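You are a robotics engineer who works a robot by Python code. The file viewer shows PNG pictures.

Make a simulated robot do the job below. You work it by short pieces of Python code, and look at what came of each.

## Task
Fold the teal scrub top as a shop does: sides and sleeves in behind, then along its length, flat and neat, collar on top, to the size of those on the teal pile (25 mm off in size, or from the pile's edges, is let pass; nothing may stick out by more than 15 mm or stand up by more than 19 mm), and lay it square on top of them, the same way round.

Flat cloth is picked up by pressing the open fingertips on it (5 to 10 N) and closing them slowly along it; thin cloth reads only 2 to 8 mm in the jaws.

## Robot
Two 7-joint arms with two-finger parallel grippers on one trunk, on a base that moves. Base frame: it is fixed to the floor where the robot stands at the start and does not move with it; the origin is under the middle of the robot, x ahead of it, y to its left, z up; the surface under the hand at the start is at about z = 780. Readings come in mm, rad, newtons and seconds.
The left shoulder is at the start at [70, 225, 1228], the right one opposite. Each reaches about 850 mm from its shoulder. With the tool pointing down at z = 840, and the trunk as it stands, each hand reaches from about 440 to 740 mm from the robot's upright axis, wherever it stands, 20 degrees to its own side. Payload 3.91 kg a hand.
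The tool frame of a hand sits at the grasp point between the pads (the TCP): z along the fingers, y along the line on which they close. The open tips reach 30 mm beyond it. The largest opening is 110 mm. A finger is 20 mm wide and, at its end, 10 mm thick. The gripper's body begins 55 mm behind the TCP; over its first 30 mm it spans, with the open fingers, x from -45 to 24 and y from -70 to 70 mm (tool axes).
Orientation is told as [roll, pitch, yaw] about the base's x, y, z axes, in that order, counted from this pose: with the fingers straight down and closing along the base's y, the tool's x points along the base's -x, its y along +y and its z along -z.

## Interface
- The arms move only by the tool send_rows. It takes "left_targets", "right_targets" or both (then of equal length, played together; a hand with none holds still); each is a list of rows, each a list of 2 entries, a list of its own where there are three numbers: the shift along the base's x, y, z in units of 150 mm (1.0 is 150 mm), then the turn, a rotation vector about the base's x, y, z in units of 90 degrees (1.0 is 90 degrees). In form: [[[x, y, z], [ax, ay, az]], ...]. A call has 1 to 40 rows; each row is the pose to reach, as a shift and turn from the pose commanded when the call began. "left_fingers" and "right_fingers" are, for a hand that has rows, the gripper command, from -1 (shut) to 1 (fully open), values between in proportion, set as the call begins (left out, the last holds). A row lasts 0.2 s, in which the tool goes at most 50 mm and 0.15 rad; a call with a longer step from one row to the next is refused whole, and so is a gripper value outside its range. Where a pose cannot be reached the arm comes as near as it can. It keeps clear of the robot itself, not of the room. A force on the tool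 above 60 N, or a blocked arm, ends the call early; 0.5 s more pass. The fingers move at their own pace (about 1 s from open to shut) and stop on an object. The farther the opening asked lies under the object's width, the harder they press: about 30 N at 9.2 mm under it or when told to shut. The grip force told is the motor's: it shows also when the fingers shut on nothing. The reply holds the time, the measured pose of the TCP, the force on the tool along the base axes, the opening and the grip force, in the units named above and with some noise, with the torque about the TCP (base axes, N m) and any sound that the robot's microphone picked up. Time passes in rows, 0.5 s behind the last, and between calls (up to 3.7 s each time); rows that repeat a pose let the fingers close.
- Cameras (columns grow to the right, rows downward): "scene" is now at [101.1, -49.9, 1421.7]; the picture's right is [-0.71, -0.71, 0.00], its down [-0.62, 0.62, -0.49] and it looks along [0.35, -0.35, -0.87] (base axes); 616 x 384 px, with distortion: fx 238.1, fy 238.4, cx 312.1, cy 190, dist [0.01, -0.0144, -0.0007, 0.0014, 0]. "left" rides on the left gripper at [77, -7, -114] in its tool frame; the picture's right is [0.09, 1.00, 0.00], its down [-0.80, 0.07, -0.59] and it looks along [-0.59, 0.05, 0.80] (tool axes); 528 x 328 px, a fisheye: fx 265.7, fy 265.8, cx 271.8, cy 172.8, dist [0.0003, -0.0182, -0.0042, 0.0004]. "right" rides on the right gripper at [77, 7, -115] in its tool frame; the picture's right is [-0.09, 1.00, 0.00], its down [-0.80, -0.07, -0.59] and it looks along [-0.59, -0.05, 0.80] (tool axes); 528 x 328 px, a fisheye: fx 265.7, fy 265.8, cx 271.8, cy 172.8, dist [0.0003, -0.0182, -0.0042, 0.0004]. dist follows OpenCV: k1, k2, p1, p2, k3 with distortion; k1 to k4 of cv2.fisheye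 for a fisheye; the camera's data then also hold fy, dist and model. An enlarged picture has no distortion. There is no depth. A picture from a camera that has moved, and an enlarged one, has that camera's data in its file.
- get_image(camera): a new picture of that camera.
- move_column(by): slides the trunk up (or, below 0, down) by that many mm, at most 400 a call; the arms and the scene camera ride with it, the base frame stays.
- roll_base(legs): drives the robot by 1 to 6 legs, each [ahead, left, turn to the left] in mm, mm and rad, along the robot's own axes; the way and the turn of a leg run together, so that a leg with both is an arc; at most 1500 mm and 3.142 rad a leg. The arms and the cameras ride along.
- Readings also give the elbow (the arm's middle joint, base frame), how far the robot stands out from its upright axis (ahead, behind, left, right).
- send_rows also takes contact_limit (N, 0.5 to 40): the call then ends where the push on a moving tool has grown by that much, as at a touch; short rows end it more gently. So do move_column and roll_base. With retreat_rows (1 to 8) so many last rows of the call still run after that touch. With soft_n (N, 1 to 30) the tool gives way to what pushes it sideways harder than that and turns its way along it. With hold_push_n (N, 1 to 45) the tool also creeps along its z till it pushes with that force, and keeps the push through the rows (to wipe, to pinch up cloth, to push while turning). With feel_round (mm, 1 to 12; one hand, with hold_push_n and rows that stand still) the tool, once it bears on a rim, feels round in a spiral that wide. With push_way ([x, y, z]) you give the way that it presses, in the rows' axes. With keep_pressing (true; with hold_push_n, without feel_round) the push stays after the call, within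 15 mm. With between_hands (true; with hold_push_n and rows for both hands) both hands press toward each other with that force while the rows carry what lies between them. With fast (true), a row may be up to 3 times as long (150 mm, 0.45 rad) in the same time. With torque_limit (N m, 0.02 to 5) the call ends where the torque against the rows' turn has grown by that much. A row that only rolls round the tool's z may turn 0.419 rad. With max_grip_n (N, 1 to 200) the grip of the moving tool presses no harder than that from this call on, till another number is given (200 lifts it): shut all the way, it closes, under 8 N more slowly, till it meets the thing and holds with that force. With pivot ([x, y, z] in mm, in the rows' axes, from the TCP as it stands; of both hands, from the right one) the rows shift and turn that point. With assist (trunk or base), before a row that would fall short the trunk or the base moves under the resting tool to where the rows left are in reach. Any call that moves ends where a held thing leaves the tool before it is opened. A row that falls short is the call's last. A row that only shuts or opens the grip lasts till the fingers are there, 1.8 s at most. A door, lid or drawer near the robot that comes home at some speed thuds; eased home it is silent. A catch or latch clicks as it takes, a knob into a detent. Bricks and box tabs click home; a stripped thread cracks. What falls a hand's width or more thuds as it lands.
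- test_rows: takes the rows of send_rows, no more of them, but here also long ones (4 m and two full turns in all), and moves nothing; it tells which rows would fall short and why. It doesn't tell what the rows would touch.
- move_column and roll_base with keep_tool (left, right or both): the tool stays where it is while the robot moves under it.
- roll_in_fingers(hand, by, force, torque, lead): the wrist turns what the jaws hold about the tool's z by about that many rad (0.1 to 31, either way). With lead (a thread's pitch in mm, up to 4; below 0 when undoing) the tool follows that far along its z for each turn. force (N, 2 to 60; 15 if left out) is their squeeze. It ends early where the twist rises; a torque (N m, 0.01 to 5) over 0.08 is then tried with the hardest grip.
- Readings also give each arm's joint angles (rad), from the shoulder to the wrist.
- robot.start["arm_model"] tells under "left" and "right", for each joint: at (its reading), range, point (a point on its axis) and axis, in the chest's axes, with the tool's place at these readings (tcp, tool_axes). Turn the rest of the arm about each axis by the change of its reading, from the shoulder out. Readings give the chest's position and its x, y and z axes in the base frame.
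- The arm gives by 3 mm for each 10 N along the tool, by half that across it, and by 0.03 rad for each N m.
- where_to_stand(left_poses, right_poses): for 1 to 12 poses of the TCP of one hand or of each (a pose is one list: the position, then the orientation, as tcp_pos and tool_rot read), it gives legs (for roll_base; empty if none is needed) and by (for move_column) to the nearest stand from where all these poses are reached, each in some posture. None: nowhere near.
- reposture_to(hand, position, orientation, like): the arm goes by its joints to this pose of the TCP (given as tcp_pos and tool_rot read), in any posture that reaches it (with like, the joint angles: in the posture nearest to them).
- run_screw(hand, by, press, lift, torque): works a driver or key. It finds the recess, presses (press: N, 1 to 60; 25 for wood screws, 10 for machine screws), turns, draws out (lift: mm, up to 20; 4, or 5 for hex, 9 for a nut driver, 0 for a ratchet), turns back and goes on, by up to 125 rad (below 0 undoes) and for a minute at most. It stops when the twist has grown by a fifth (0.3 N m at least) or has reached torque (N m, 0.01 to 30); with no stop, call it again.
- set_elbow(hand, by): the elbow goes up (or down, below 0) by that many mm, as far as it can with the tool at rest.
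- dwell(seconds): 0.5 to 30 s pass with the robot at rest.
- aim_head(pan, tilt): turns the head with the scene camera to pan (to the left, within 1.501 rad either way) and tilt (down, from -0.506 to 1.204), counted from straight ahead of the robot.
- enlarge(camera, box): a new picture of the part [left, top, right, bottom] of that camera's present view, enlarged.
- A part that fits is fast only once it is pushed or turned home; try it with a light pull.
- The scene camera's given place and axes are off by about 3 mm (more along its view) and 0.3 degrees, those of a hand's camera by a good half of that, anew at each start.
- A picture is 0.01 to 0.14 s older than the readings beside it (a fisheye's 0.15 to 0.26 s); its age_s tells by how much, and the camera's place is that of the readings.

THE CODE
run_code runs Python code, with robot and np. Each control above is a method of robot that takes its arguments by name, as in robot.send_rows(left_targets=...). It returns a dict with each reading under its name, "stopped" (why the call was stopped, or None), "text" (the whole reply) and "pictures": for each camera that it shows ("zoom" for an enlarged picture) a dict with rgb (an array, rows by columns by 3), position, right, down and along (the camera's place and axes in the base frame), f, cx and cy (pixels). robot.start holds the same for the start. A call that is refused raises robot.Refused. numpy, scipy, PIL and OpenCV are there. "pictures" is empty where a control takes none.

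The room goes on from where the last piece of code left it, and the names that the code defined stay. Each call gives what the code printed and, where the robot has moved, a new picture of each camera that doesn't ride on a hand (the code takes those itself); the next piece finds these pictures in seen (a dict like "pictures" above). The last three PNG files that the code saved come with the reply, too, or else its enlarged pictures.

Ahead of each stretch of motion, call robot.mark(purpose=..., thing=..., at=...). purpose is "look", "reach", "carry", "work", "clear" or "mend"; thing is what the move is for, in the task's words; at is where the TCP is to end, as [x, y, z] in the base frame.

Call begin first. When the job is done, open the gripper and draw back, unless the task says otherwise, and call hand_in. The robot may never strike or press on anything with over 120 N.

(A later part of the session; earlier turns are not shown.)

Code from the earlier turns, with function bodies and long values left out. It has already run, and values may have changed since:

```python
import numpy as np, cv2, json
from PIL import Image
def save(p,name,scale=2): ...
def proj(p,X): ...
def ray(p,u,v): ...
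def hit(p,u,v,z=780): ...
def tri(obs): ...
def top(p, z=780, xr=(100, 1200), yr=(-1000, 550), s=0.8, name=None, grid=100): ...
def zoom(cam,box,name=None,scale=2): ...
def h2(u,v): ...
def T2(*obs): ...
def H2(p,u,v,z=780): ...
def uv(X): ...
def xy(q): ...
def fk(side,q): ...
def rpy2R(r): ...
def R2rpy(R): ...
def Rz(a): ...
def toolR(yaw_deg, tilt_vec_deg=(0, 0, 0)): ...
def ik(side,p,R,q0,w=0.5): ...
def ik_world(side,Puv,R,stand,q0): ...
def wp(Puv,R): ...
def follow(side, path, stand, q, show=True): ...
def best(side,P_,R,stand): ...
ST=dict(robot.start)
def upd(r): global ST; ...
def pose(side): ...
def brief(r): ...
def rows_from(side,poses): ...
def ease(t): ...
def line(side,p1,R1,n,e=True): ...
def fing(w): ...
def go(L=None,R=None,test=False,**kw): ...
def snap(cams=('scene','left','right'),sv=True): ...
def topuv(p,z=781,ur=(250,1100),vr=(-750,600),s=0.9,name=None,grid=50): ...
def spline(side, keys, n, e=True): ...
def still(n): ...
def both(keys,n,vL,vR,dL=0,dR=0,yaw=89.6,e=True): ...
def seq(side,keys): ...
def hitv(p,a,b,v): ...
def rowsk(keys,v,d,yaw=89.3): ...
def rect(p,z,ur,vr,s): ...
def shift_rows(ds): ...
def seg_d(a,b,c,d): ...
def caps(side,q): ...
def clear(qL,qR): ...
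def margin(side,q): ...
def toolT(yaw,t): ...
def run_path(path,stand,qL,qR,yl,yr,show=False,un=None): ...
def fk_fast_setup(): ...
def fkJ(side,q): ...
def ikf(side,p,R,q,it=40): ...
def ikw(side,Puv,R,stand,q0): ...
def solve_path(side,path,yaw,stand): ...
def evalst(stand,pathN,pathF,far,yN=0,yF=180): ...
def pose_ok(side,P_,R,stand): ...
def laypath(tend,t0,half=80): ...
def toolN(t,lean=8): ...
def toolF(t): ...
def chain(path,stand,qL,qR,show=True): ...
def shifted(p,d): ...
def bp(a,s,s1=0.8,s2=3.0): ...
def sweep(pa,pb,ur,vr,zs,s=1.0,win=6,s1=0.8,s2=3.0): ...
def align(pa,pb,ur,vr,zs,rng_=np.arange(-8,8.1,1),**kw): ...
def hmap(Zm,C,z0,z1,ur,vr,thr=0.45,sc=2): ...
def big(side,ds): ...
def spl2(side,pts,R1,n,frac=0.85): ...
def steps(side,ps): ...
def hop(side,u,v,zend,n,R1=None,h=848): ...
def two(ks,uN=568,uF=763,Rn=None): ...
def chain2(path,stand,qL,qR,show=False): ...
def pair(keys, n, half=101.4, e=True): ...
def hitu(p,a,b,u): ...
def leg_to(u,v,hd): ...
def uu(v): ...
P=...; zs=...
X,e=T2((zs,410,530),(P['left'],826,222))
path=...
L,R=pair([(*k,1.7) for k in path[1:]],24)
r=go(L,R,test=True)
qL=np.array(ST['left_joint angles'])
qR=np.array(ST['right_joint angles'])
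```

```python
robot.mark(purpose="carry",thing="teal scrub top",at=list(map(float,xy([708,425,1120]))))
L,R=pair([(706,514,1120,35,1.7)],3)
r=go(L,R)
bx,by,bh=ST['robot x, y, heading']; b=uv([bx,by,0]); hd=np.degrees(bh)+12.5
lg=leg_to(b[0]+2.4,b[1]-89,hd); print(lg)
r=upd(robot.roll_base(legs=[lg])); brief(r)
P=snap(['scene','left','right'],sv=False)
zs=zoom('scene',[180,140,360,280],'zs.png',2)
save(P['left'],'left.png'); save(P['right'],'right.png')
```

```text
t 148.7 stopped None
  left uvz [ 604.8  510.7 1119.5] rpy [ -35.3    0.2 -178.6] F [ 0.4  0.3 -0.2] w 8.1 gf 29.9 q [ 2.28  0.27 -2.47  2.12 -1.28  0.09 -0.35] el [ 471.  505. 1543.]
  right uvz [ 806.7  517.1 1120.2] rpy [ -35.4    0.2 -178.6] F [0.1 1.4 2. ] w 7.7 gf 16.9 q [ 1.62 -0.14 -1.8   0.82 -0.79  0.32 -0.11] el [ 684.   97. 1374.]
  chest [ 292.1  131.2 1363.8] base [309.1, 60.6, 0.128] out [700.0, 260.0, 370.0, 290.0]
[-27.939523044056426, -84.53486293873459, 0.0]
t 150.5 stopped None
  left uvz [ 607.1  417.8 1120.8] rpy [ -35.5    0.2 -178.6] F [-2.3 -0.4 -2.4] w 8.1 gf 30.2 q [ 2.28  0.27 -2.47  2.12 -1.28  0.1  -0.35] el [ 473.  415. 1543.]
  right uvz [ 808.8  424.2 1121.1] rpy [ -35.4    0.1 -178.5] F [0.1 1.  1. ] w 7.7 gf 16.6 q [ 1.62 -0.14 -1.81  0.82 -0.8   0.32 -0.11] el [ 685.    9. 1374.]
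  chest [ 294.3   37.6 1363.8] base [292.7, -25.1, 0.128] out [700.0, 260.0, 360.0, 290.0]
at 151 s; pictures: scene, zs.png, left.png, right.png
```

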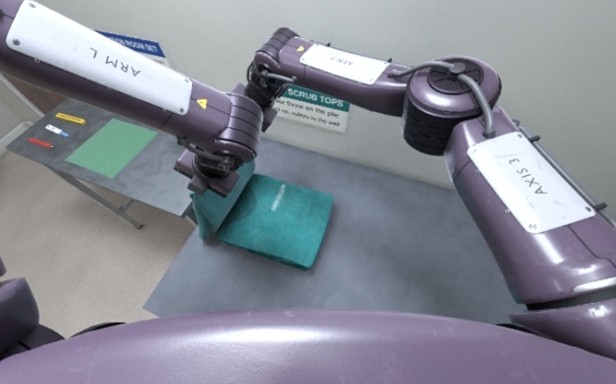

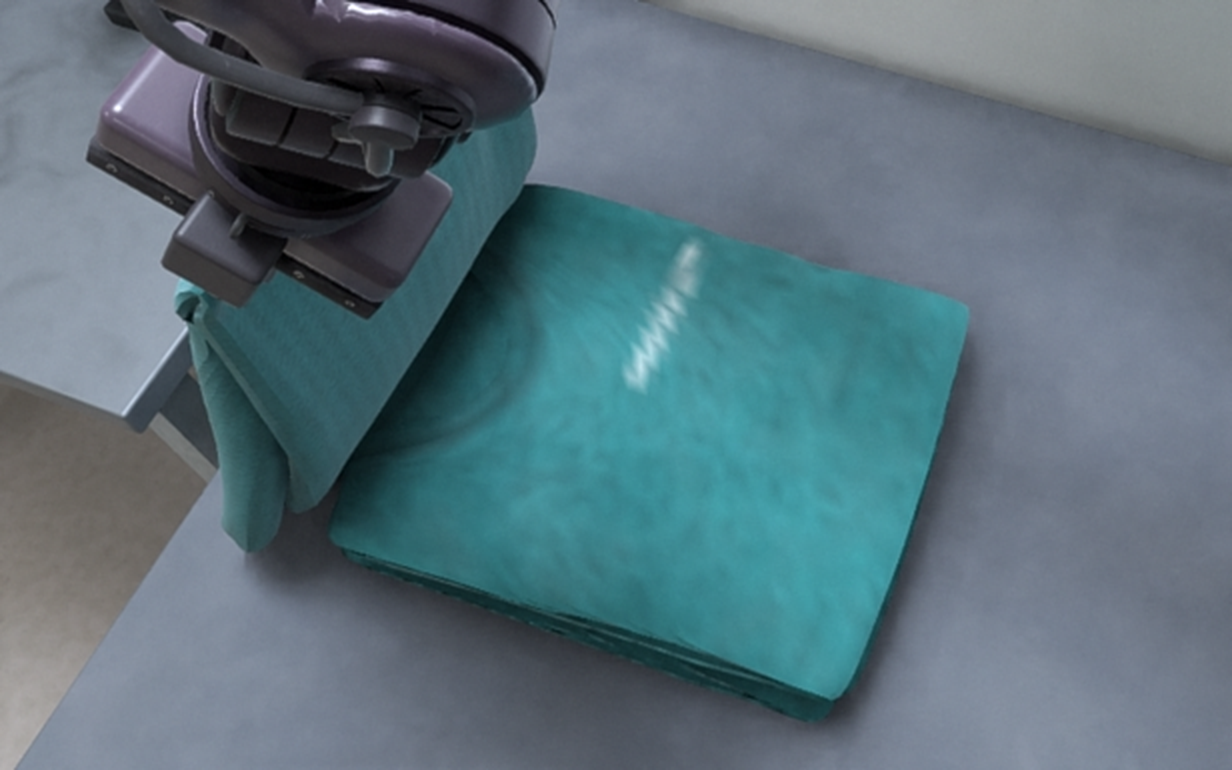

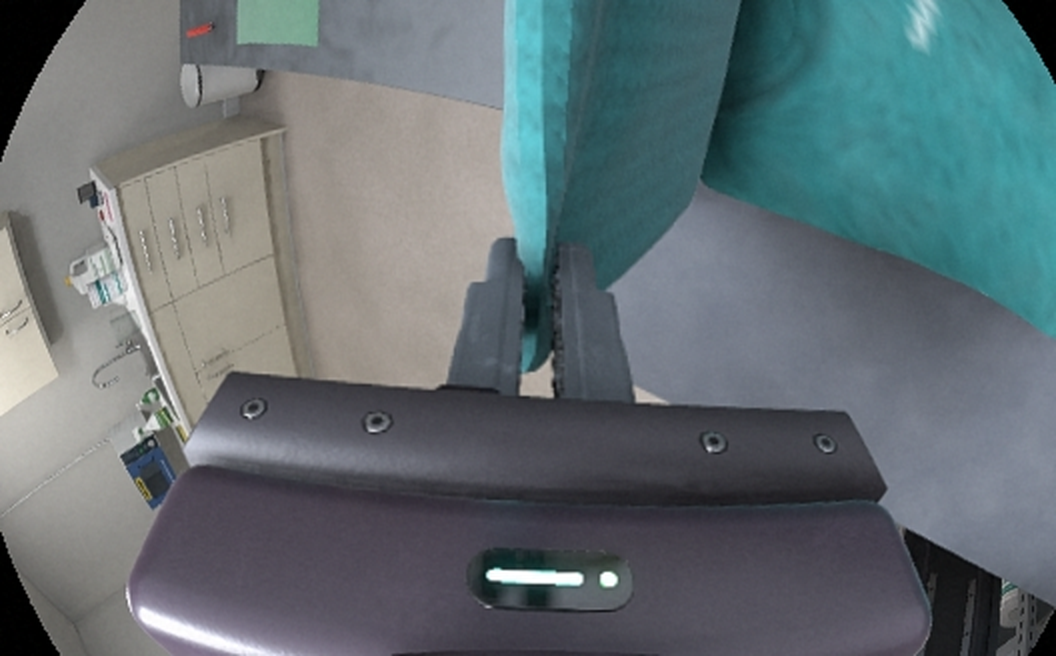

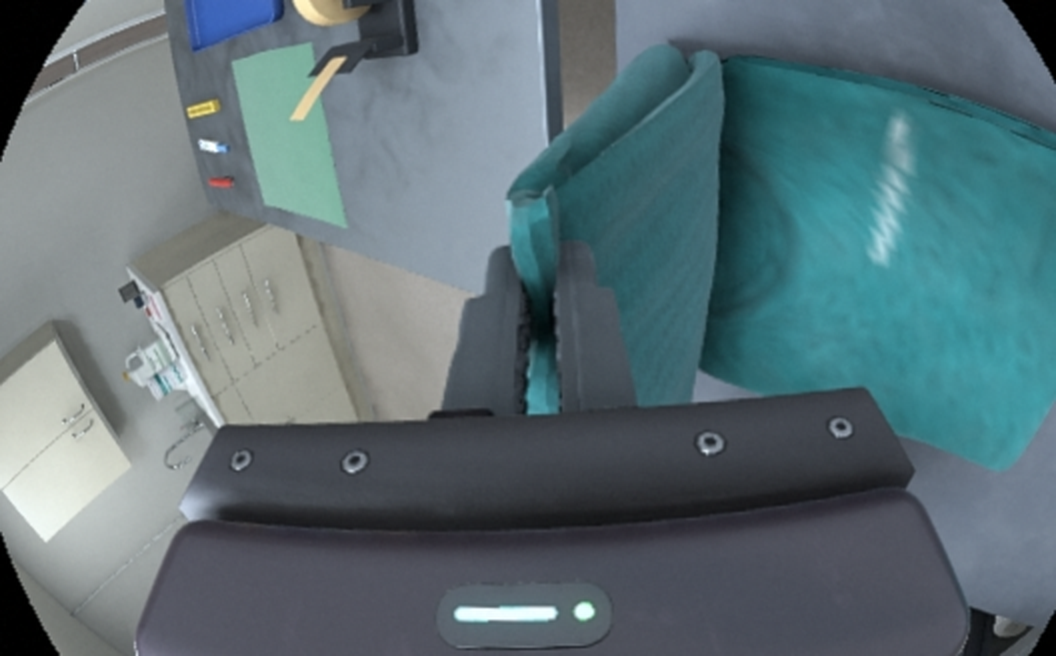

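```python
robot.mark(purpose="carry",thing="teal scrub top",at=list(map(float,xy([714,225,942]))))
keys=[(uu(370),370,1097,35,1.6),(uu(300),300,1022,33,1.6),(uu(225),225,942,30,1.6)]
L,R=pair(keys,14); L.append(L[-1]); R.append(R[-1])
print(steps('left',L),steps('right',R)); r=go(L,R,test=True)
if 'every row' in r['text']:
    r=go(L,R)
    P=snap(['scene','left','right'],sv=False)
    zs=zoom('scene',[180,140,360,280],'zs.png',2)
    save(P['left'],'left.png'); save(P['right'],'right.png')
```

```text
[29.35  0.01] [29.35  0.01]
every row is in reach
t 155.6 stopped None
  left uvz [612.3 225.4 941.6] rpy [ -30.3    0.2 -178.4] F [-0.2 -0.  -0.3] w 8.1 gf 29.6 q [ 1.68 -0.26 -2.35  1.67 -1.29  0.02 -0.  ] el [ 578.  286. 1378.]
  right uvz [815.3 230.7 941.5] rpy [ -30.1    0.2 -178.4] F [-0.7  1.7  1.1] w 7.7 gf 16.7 q [ 1.4   0.38 -1.95  1.32 -0.59  0.1  -0.28] el [ 726. -142. 1305.]
  chest [ 294.6   39.7 1362.3] base [292.8, -24.7, 0.129] out [640.0, 260.0, 290.0, 400.0]
at 156 s; pictures: scene, zs.png, left.png, right.png
```

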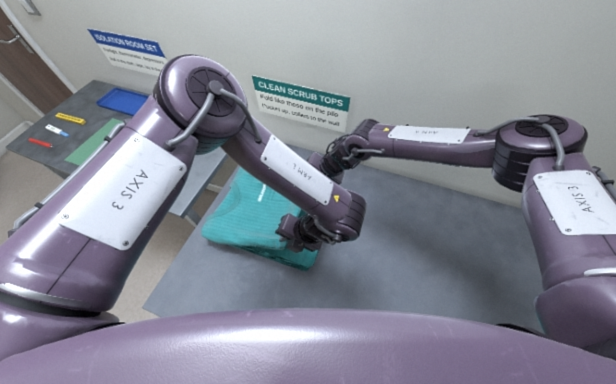

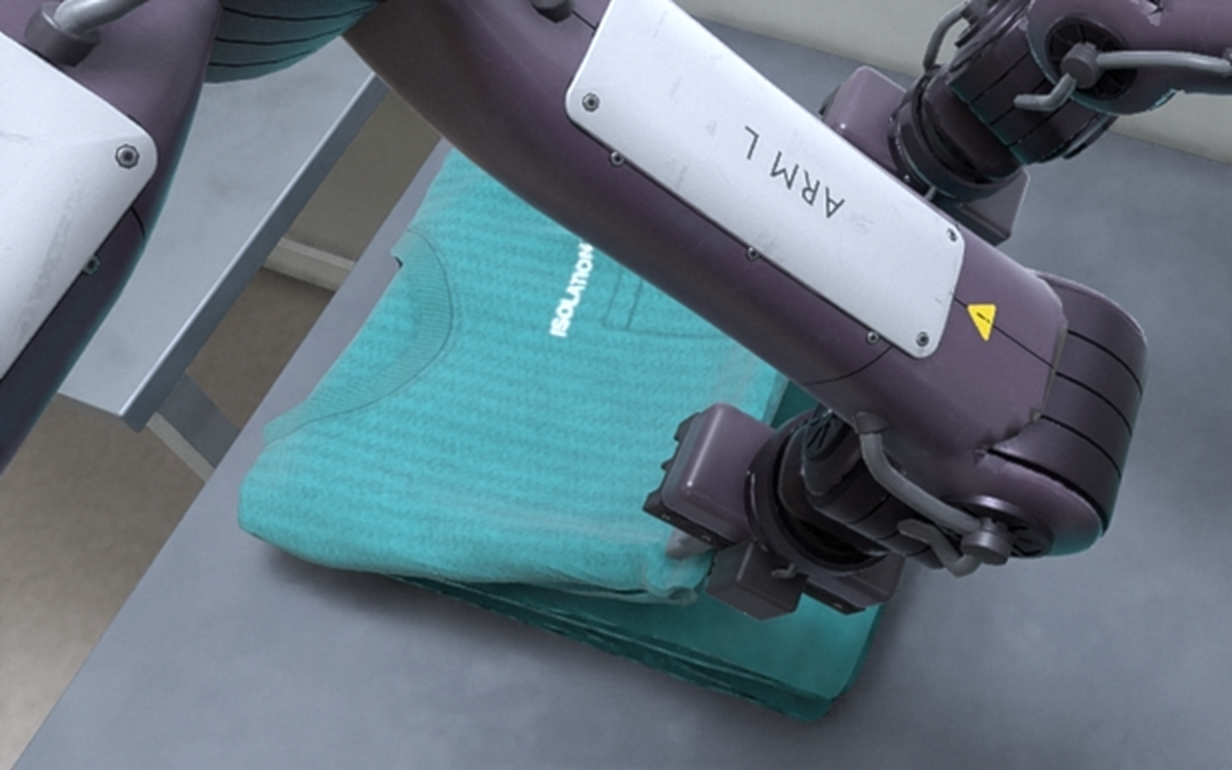

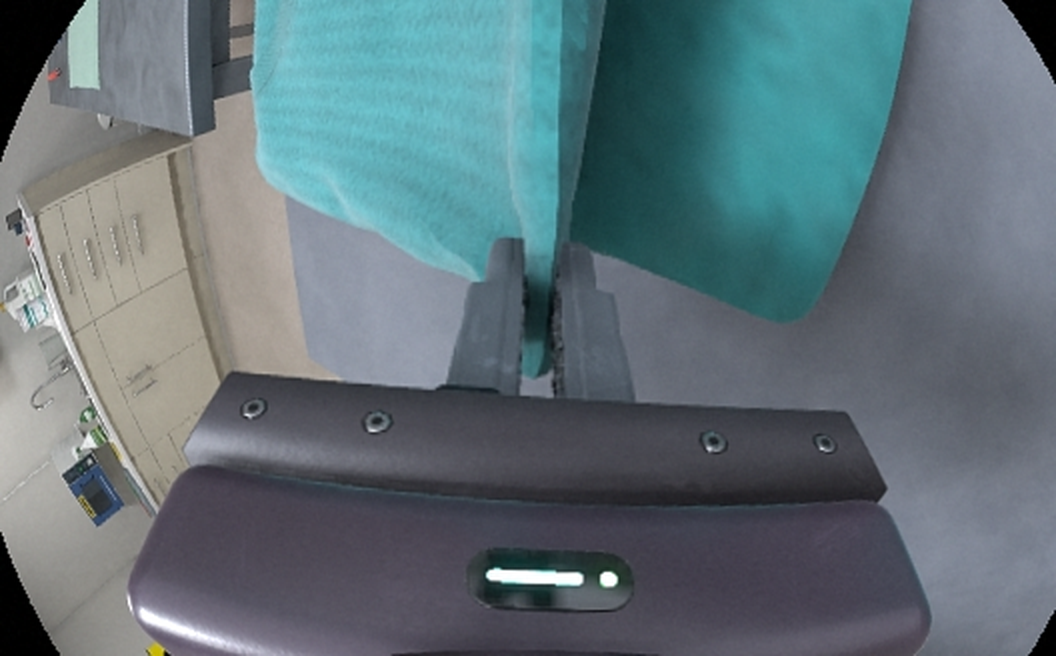

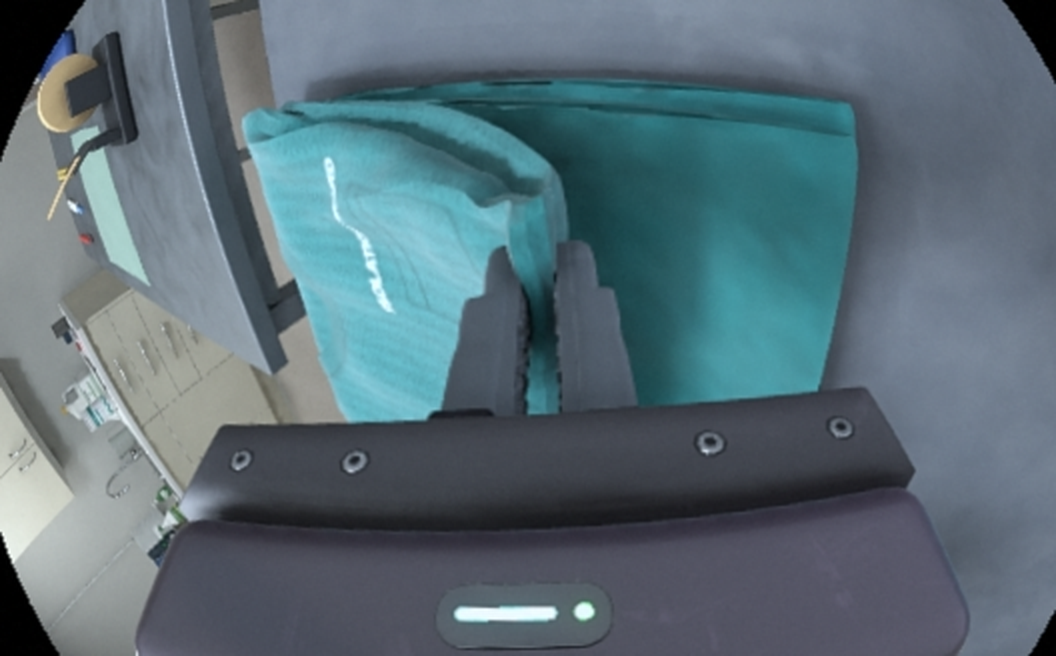

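```python
zr=zoom('right',[100,20,290,210],'zr.png',2)
zl=zoom('left',[100,0,270,170],'zl.png',2)
a=topuv(zs,845,(520,920),(100,600),1.5); b=topuv(P['right'],845,(520,920),(100,600),1.5); c=topuv(P['left'],845,(520,920),(100,600),1.5)
Image.fromarray(np.vstack([np.hstack([a,b]),np.hstack([c,c*0])])).save('top.png')
X,e=T2((zs,240,515),(P['left'],262,175)); print('near sh',uv(X).round(),e)
X,e=T2((zs,263,435),(P['left'],251,75)); print('near tip',uv(X).round(),e)
X,e=T2((zs,557,335),(P['right'],391,312)); print('I of text',uv(X).round(),e)
```

```text
near sh [564. 512. 847.] [2.6 2.6]
near tip [627. 549. 823.] [11.3 11.3]
I of text [727. 388. 861.] [2.8 2.8]
at 156 s; pictures: zr.png, zl.png, top.png
```

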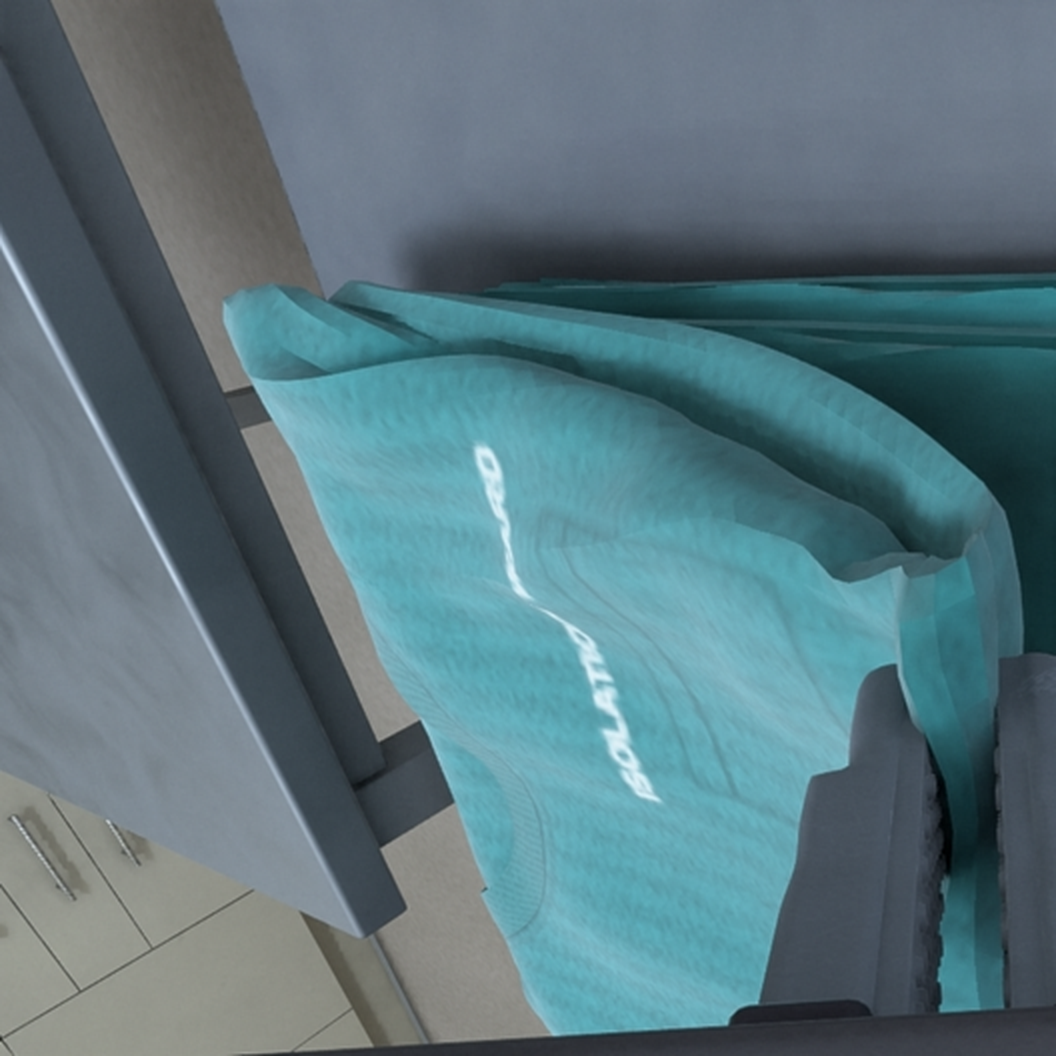

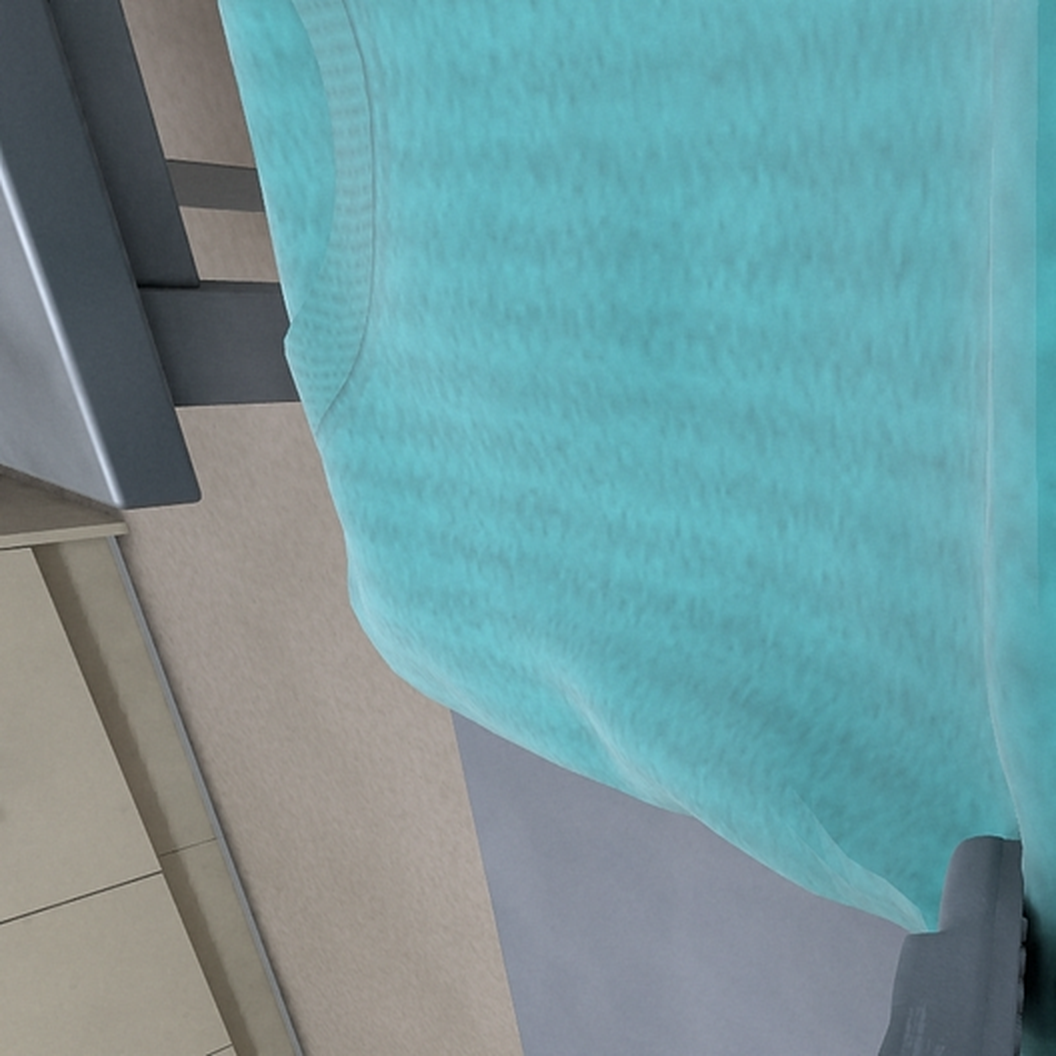

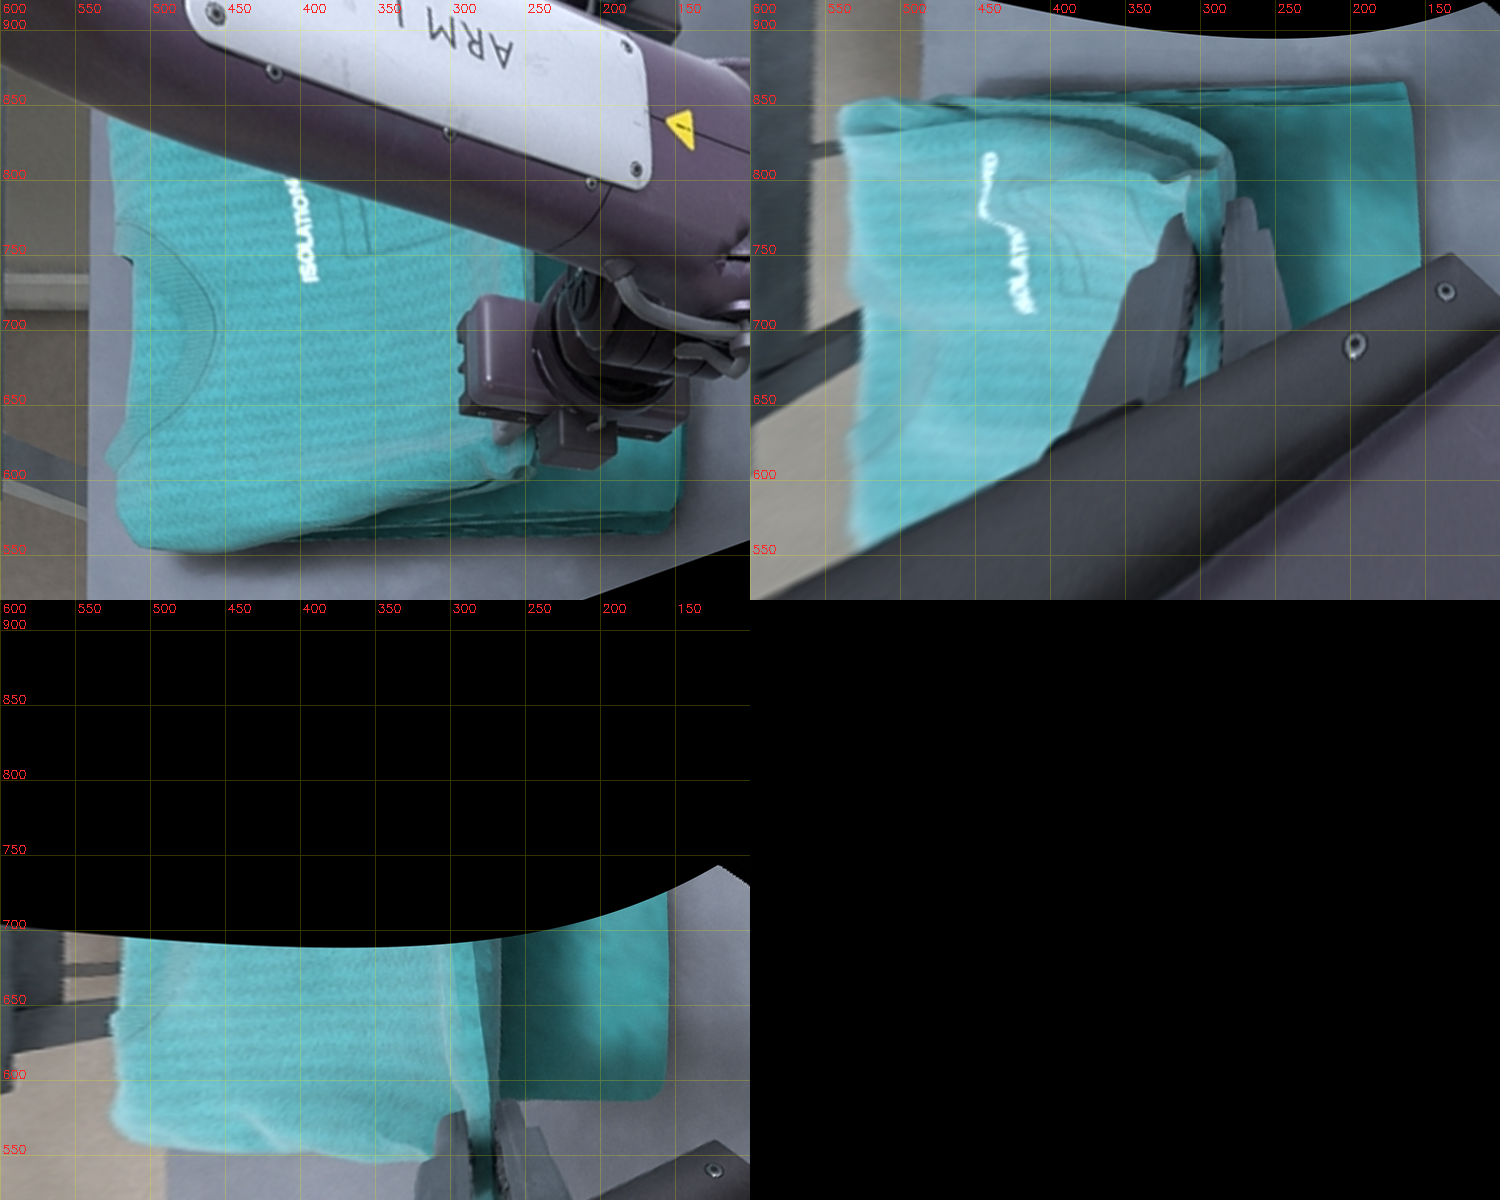

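```python
for t in (45,40,35,30):
    keys=[(715.5,190,900,(30+t)/2,1.6),(717,163,868,t,1.6)]
    L,R=pair(keys,8); print(t,steps('left',L),steps('right',R)); r=go(L,R,test=True)
    L2,R2=pair(keys+[(718,115,900,t,1.6)],10); r2=go(L2,R2,test=True)
qL=np.array(ST['left_joint angles']); qR=np.array(ST['right_joint angles'])
for t in (45,40,35): chain2([(715.5,190,900,(30+t)/2),(717,163,868,t),(718,115,900,t)],(294.6,39.7,19.9,1362),qL,qR,show=True)
```

```text
45 [18.08  0.05] [18.01  0.05]
left hand would fall short: row 4, 5, 6, 7, 8 (row 4: the arm would meet the robot's body; short by 7.0 mm and 0.017 rad; another posture of the arm reaches the last pose; with assist the robot looks for a place from which the rows are in reach)
left hand would fall short: row 3, 4, 5, 6, 7, 8, 9, 10 (row 3: the arm would meet the robot's body; short by 8.0 mm and 0.017 rad; no clear posture reaches the last pose from here; it does with the base -141.0 mm ahead and -141.0 to the left; it does with the tool turned by [-0.035, -0.175, -0.192] rad about the base axes; with assist the robot looks for a place from which the rows are in reach)
40 [18.08  0.03] [18.01  0.03]
left hand would fall short: row 5, 6, 7, 8 (row 5: the arm would meet the robot's body; short by 18.0 mm and 0.035 rad; another posture of the arm reaches the last pose; with assist the robot looks for a place from which the rows are in reach)
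left hand would fall short: row 4, 5, 6, 7, 8, 9, 10 (row 4: the arm would meet the robot's body; short by 20.0 mm and 0.035 rad; the last pose is in reach with the trunk moved by 50.0 mm; with assist the robot looks for a place from which the rows are in reach)
35 [18.08  0.02] [18.01  0.02]
left hand would fall short: row 6, 7, 8 (row 6: the arm would meet the robot's body; short by 15.0 mm and 0.017 rad; another posture of the arm reaches the last pose; with assist the robot looks for a place from which the rows are in reach)
left hand would fall short: row 5, 6, 7, 8, 9, 10 (row 5: the arm would meet the robot's body; short by 15.0 mm and 0.017 rad; the last pose is in reach with the trunk moved by 50.0 mm; with assist the robot looks for a place from which the rows are in reach)
30 [18.08  0.  ] [18.01  0.  ]
left hand would fall short: row 7 (row 7: the arm would meet the robot's body; short by 10.0 mm and 0.0 rad; another posture of the arm reaches the last pose; with assist the robot looks for a place from which the rows are in reach)
left hand would fall short: row 6, 7, 8, 9, 10 (row 6: the arm would meet the robot's body; short by 19.0 mm and 0.0 rad; another posture of the arm reaches the last pose; with assist the robot looks for a place from which the rows are in reach)
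   (716, 190, 900, 37.5) L 20 R 0 clr 59 [ 1.45 -0.33 -2.34  1.43 -1.4  -0.09 -0.09] [ 1.26  0.52 -1.97  1.33 -0.37  0.13 -0.4 ]
   (717, 163, 868, 45) L 54 R 0 clr 63 [ 1.31 -0.33 -2.33  1.31 -1.4  -0.2  -0.15] [ 1.14  0.58 -1.98  1.27 -0.17  0.24 -0.49]
   (718, 115, 900, 45) L 76 R 0 clr 63 [ 1.4  -0.33 -2.23  1.41 -1.4  -0.16 -0.11] [ 1.22  0.76 -2.    1.44 -0.2   0.25 -0.52]
   (716, 190, 900, 35.0) L 12 R 0 clr 58 [ 1.45 -0.33 -2.33  1.43 -1.4  -0.08 -0.1 ] [ 1.28  0.5  -1.98  1.33 -0.41  0.12 -0.38]
   (717, 163, 868, 40) L 39 R 0 clr 64 [ 1.31 -0.33 -2.31  1.3  -1.4  -0.2  -0.16] [ 1.18  0.56 -1.99  1.28 -0.26  0.19 -0.47]
   (718, 115, 900, 40) L 60 R 0 clr 63 [ 1.39 -0.33 -2.21  1.4  -1.4  -0.16 -0.12] [ 1.26  0.73 -2.01  1.45 -0.29  0.19 -0.49]
   (716, 190, 900, 32.5) L 4 R 0 clr 56 [ 1.44 -0.33 -2.32  1.42 -1.4  -0.08 -0.1 ] [ 1.3   0.48 -1.99  1.32 -0.46  0.1  -0.36]
   (717, 163, 868, 35) L 23 R 0 clr 60 [ 1.31 -0.33 -2.3   1.29 -1.4  -0.19 -0.17] [ 1.22  0.52 -2.01  1.28 -0.35  0.15 -0.43]
   (718, 115, 900, 35) L 44 R 0 clr 63 [ 1.38 -0.33 -2.2   1.39 -1.4  -0.16 -0.12] [ 1.3   0.7  -2.03  1.46 -0.38  0.15 -0.46]
at 156 s; pictures: scene
```

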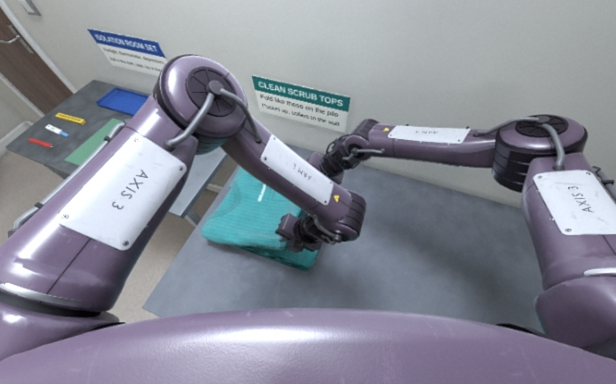

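```python
for db,t,t2 in ((35,35,25),(35,32,24),(35,30,20),(0,24,16)):
    keys=[(715.5,178+db,900,(30+t)/2,1.6),(717,163+db,868,t,1.6)]
    L2,R2=pair(keys+[(717,140+db,872,(t+t2)/2,1.6),(718,110+db,890,t2,1.6)],14); print(db,t,t2); r2=go(L2,R2,test=True)
```

```text
35 35 25
left hand would fall short: row 8 (row 8: the arm would meet the robot's body; short by 10.0 mm and 0.0 rad; another posture of the arm reaches the last pose; with assist the robot looks for a place from which the rows are in reach)
35 32 24
every row is in reach
35 30 20
every row is in reach
0 24 16
every row is in reach
at 156 s; pictures: scene
```

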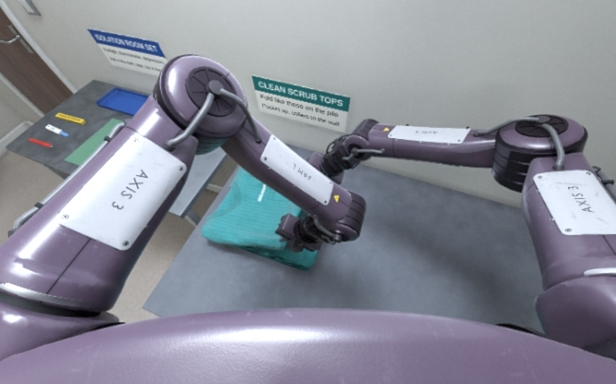

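```python
robot.mark(purpose="carry",thing="teal scrub top",at=list(map(float,xy([717,168,868]))))
keys=[(715.5,192,900,27,1.6),(717,168,868,24,1.6)]
L,R=pair(keys,8); L.append(L[-1]); R.append(R[-1])
r=go(L,R,test=True)
if 'every row' in r['text']:
    r=go(L,R)
    P=snap(['scene','left','right'],sv=False)
    zs=zoom('scene',[180,140,360,280],'zs.png',2)
    save(P['right'],'right.png')
    a=topuv(zs,845,(520,920),(100,600),1.5); b=topuv(P['right'],845,(520,920),(100,600),1.5); c=topuv(P['left'],845,(520,920),(100,600),1.5)
    Image.fromarray(np.vstack([np.hstack([a,b]),np.hstack([c,c*0])])).save('top.png')
```

```text
every row is in reach
t 157.6 stopped None
  left uvz [615.5 169.4 872.7] rpy [ -25.    -0.2 -178.6] F [-0.5  5.8 12.7] w 9.8 gf 29.5 q [ 1.36 -0.29 -2.29  1.35 -1.33 -0.14 -0.15] el [ 569.  273. 1293.]
  right uvz [818.3 176.2 873.7] rpy [ -24.8    0.  -178.3] F [ 1.   4.6 12.6] w 8.3 gf 18.2 q [ 1.3   0.39 -2.04  1.22 -0.55  0.11 -0.37] el [ 719. -149. 1281.]
  chest [ 291.4   40.3 1364.7] base [283.8, -25.5, 0.126] out [630.0, 260.0, 290.0, 400.0]
at 158 s; pictures: scene, zs.png, right.png, top.png
```

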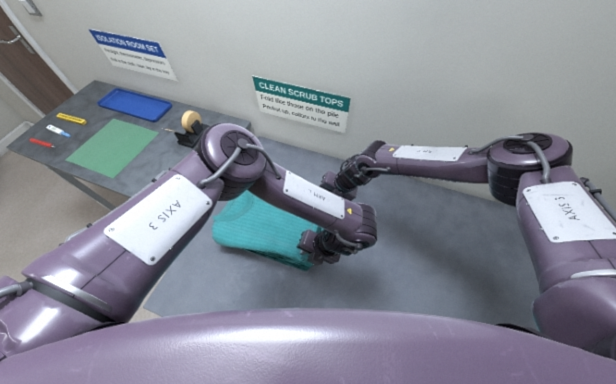

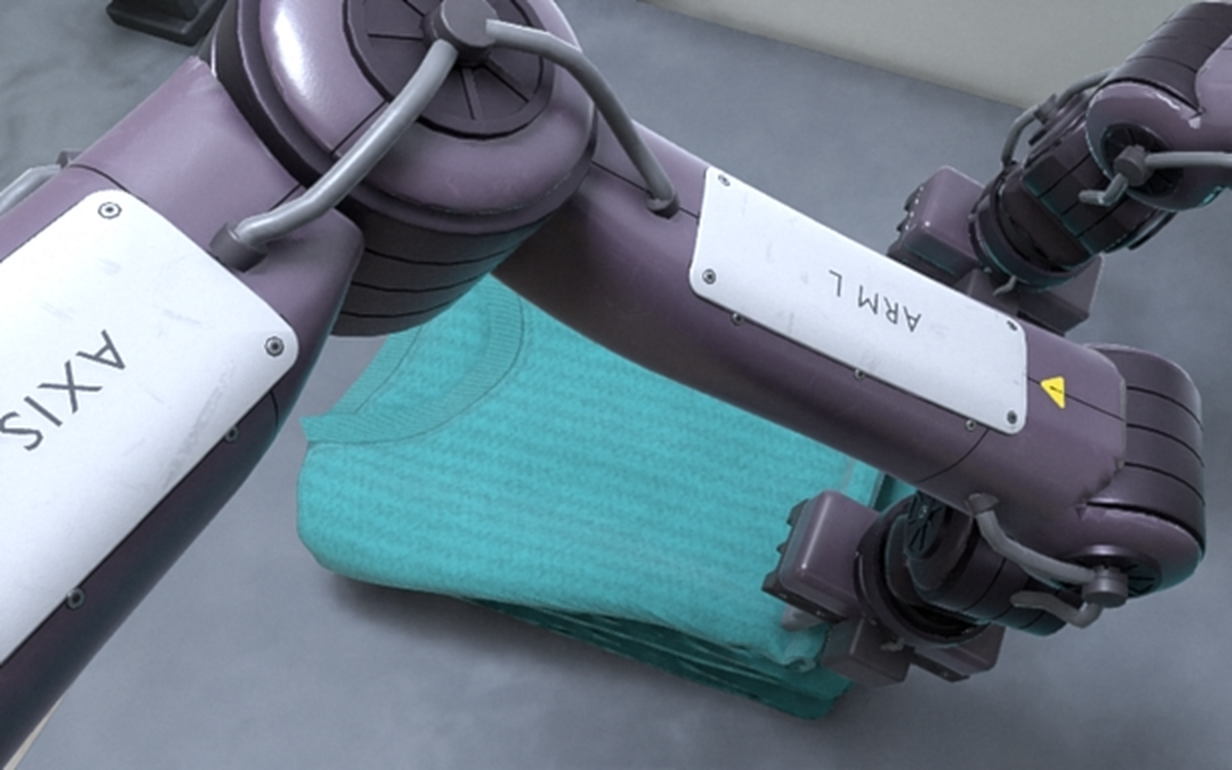

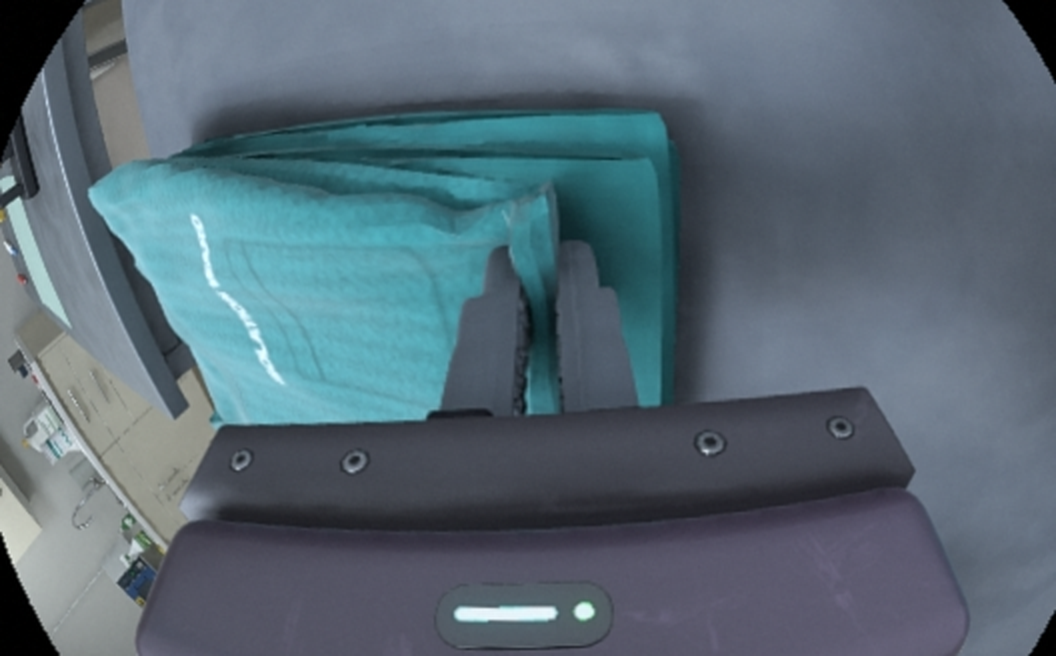

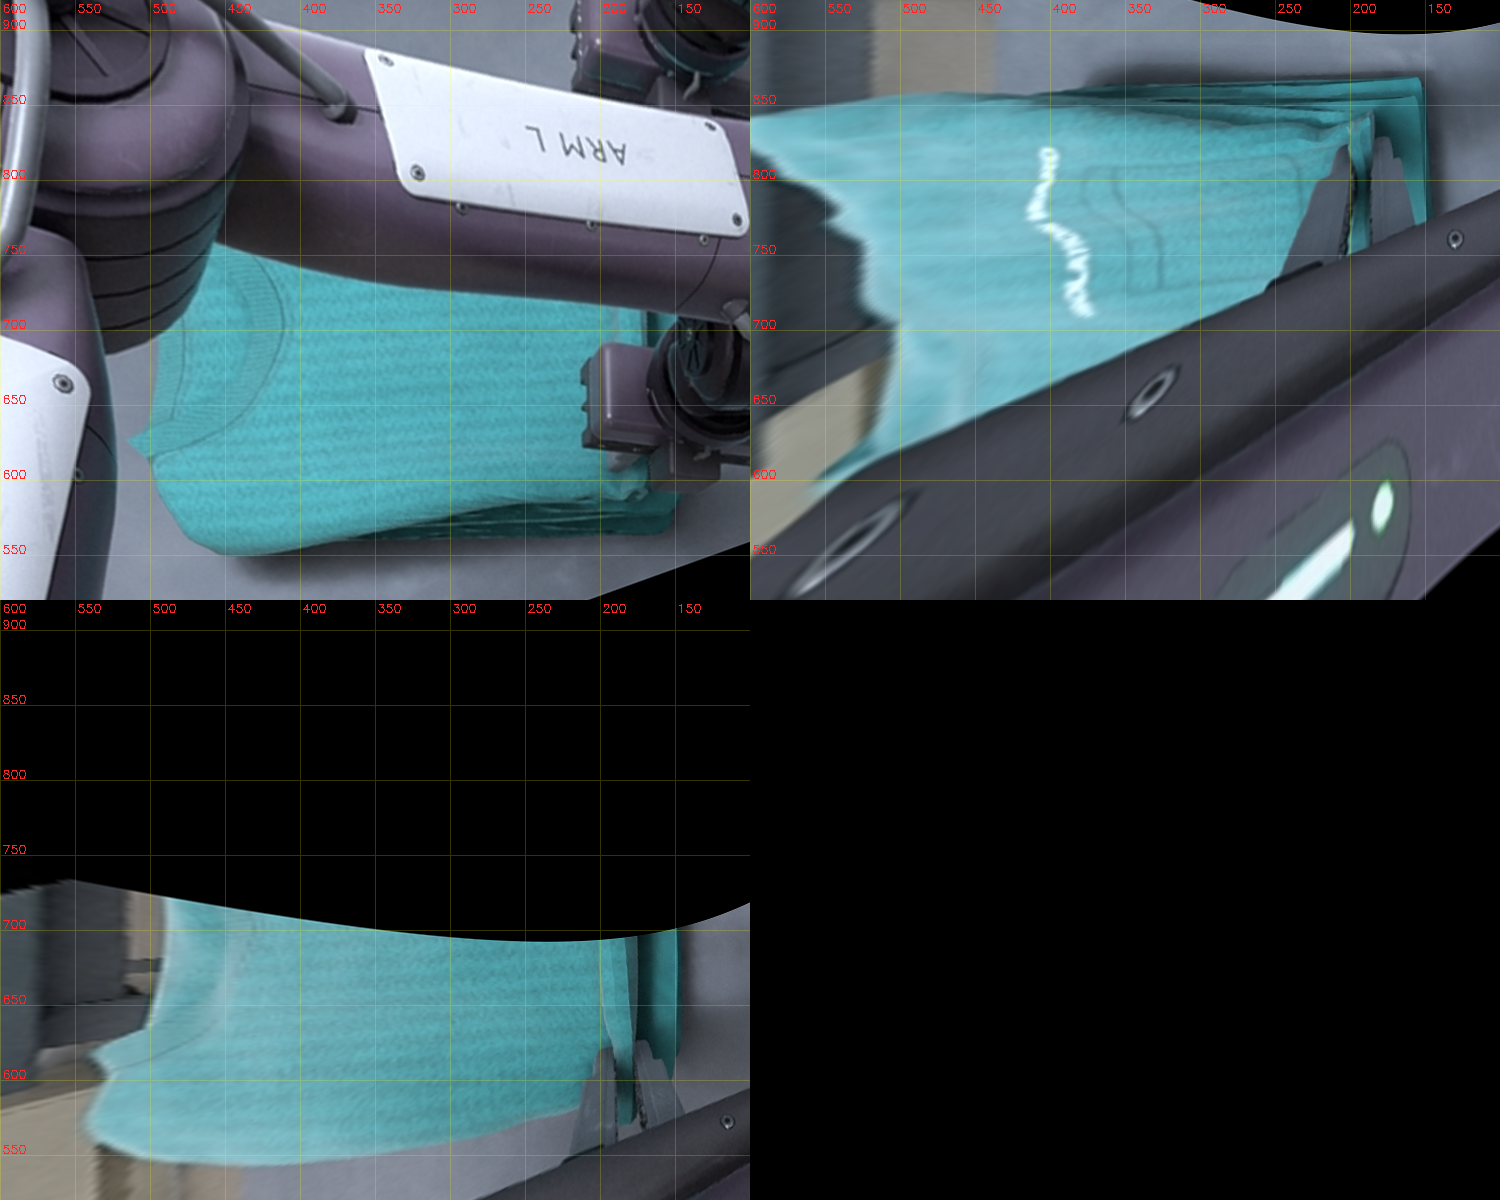

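```python
zr=zoom('right',[30,60,180,215],'zr.png',2)
zl=zoom('left',[40,0,200,160],'zl.png',2)
zs2=zoom('scene',[200,195,290,265],'zs2.png',2)
```

```text
at 159 s; pictures: zr.png, zl.png, zs2.png
```

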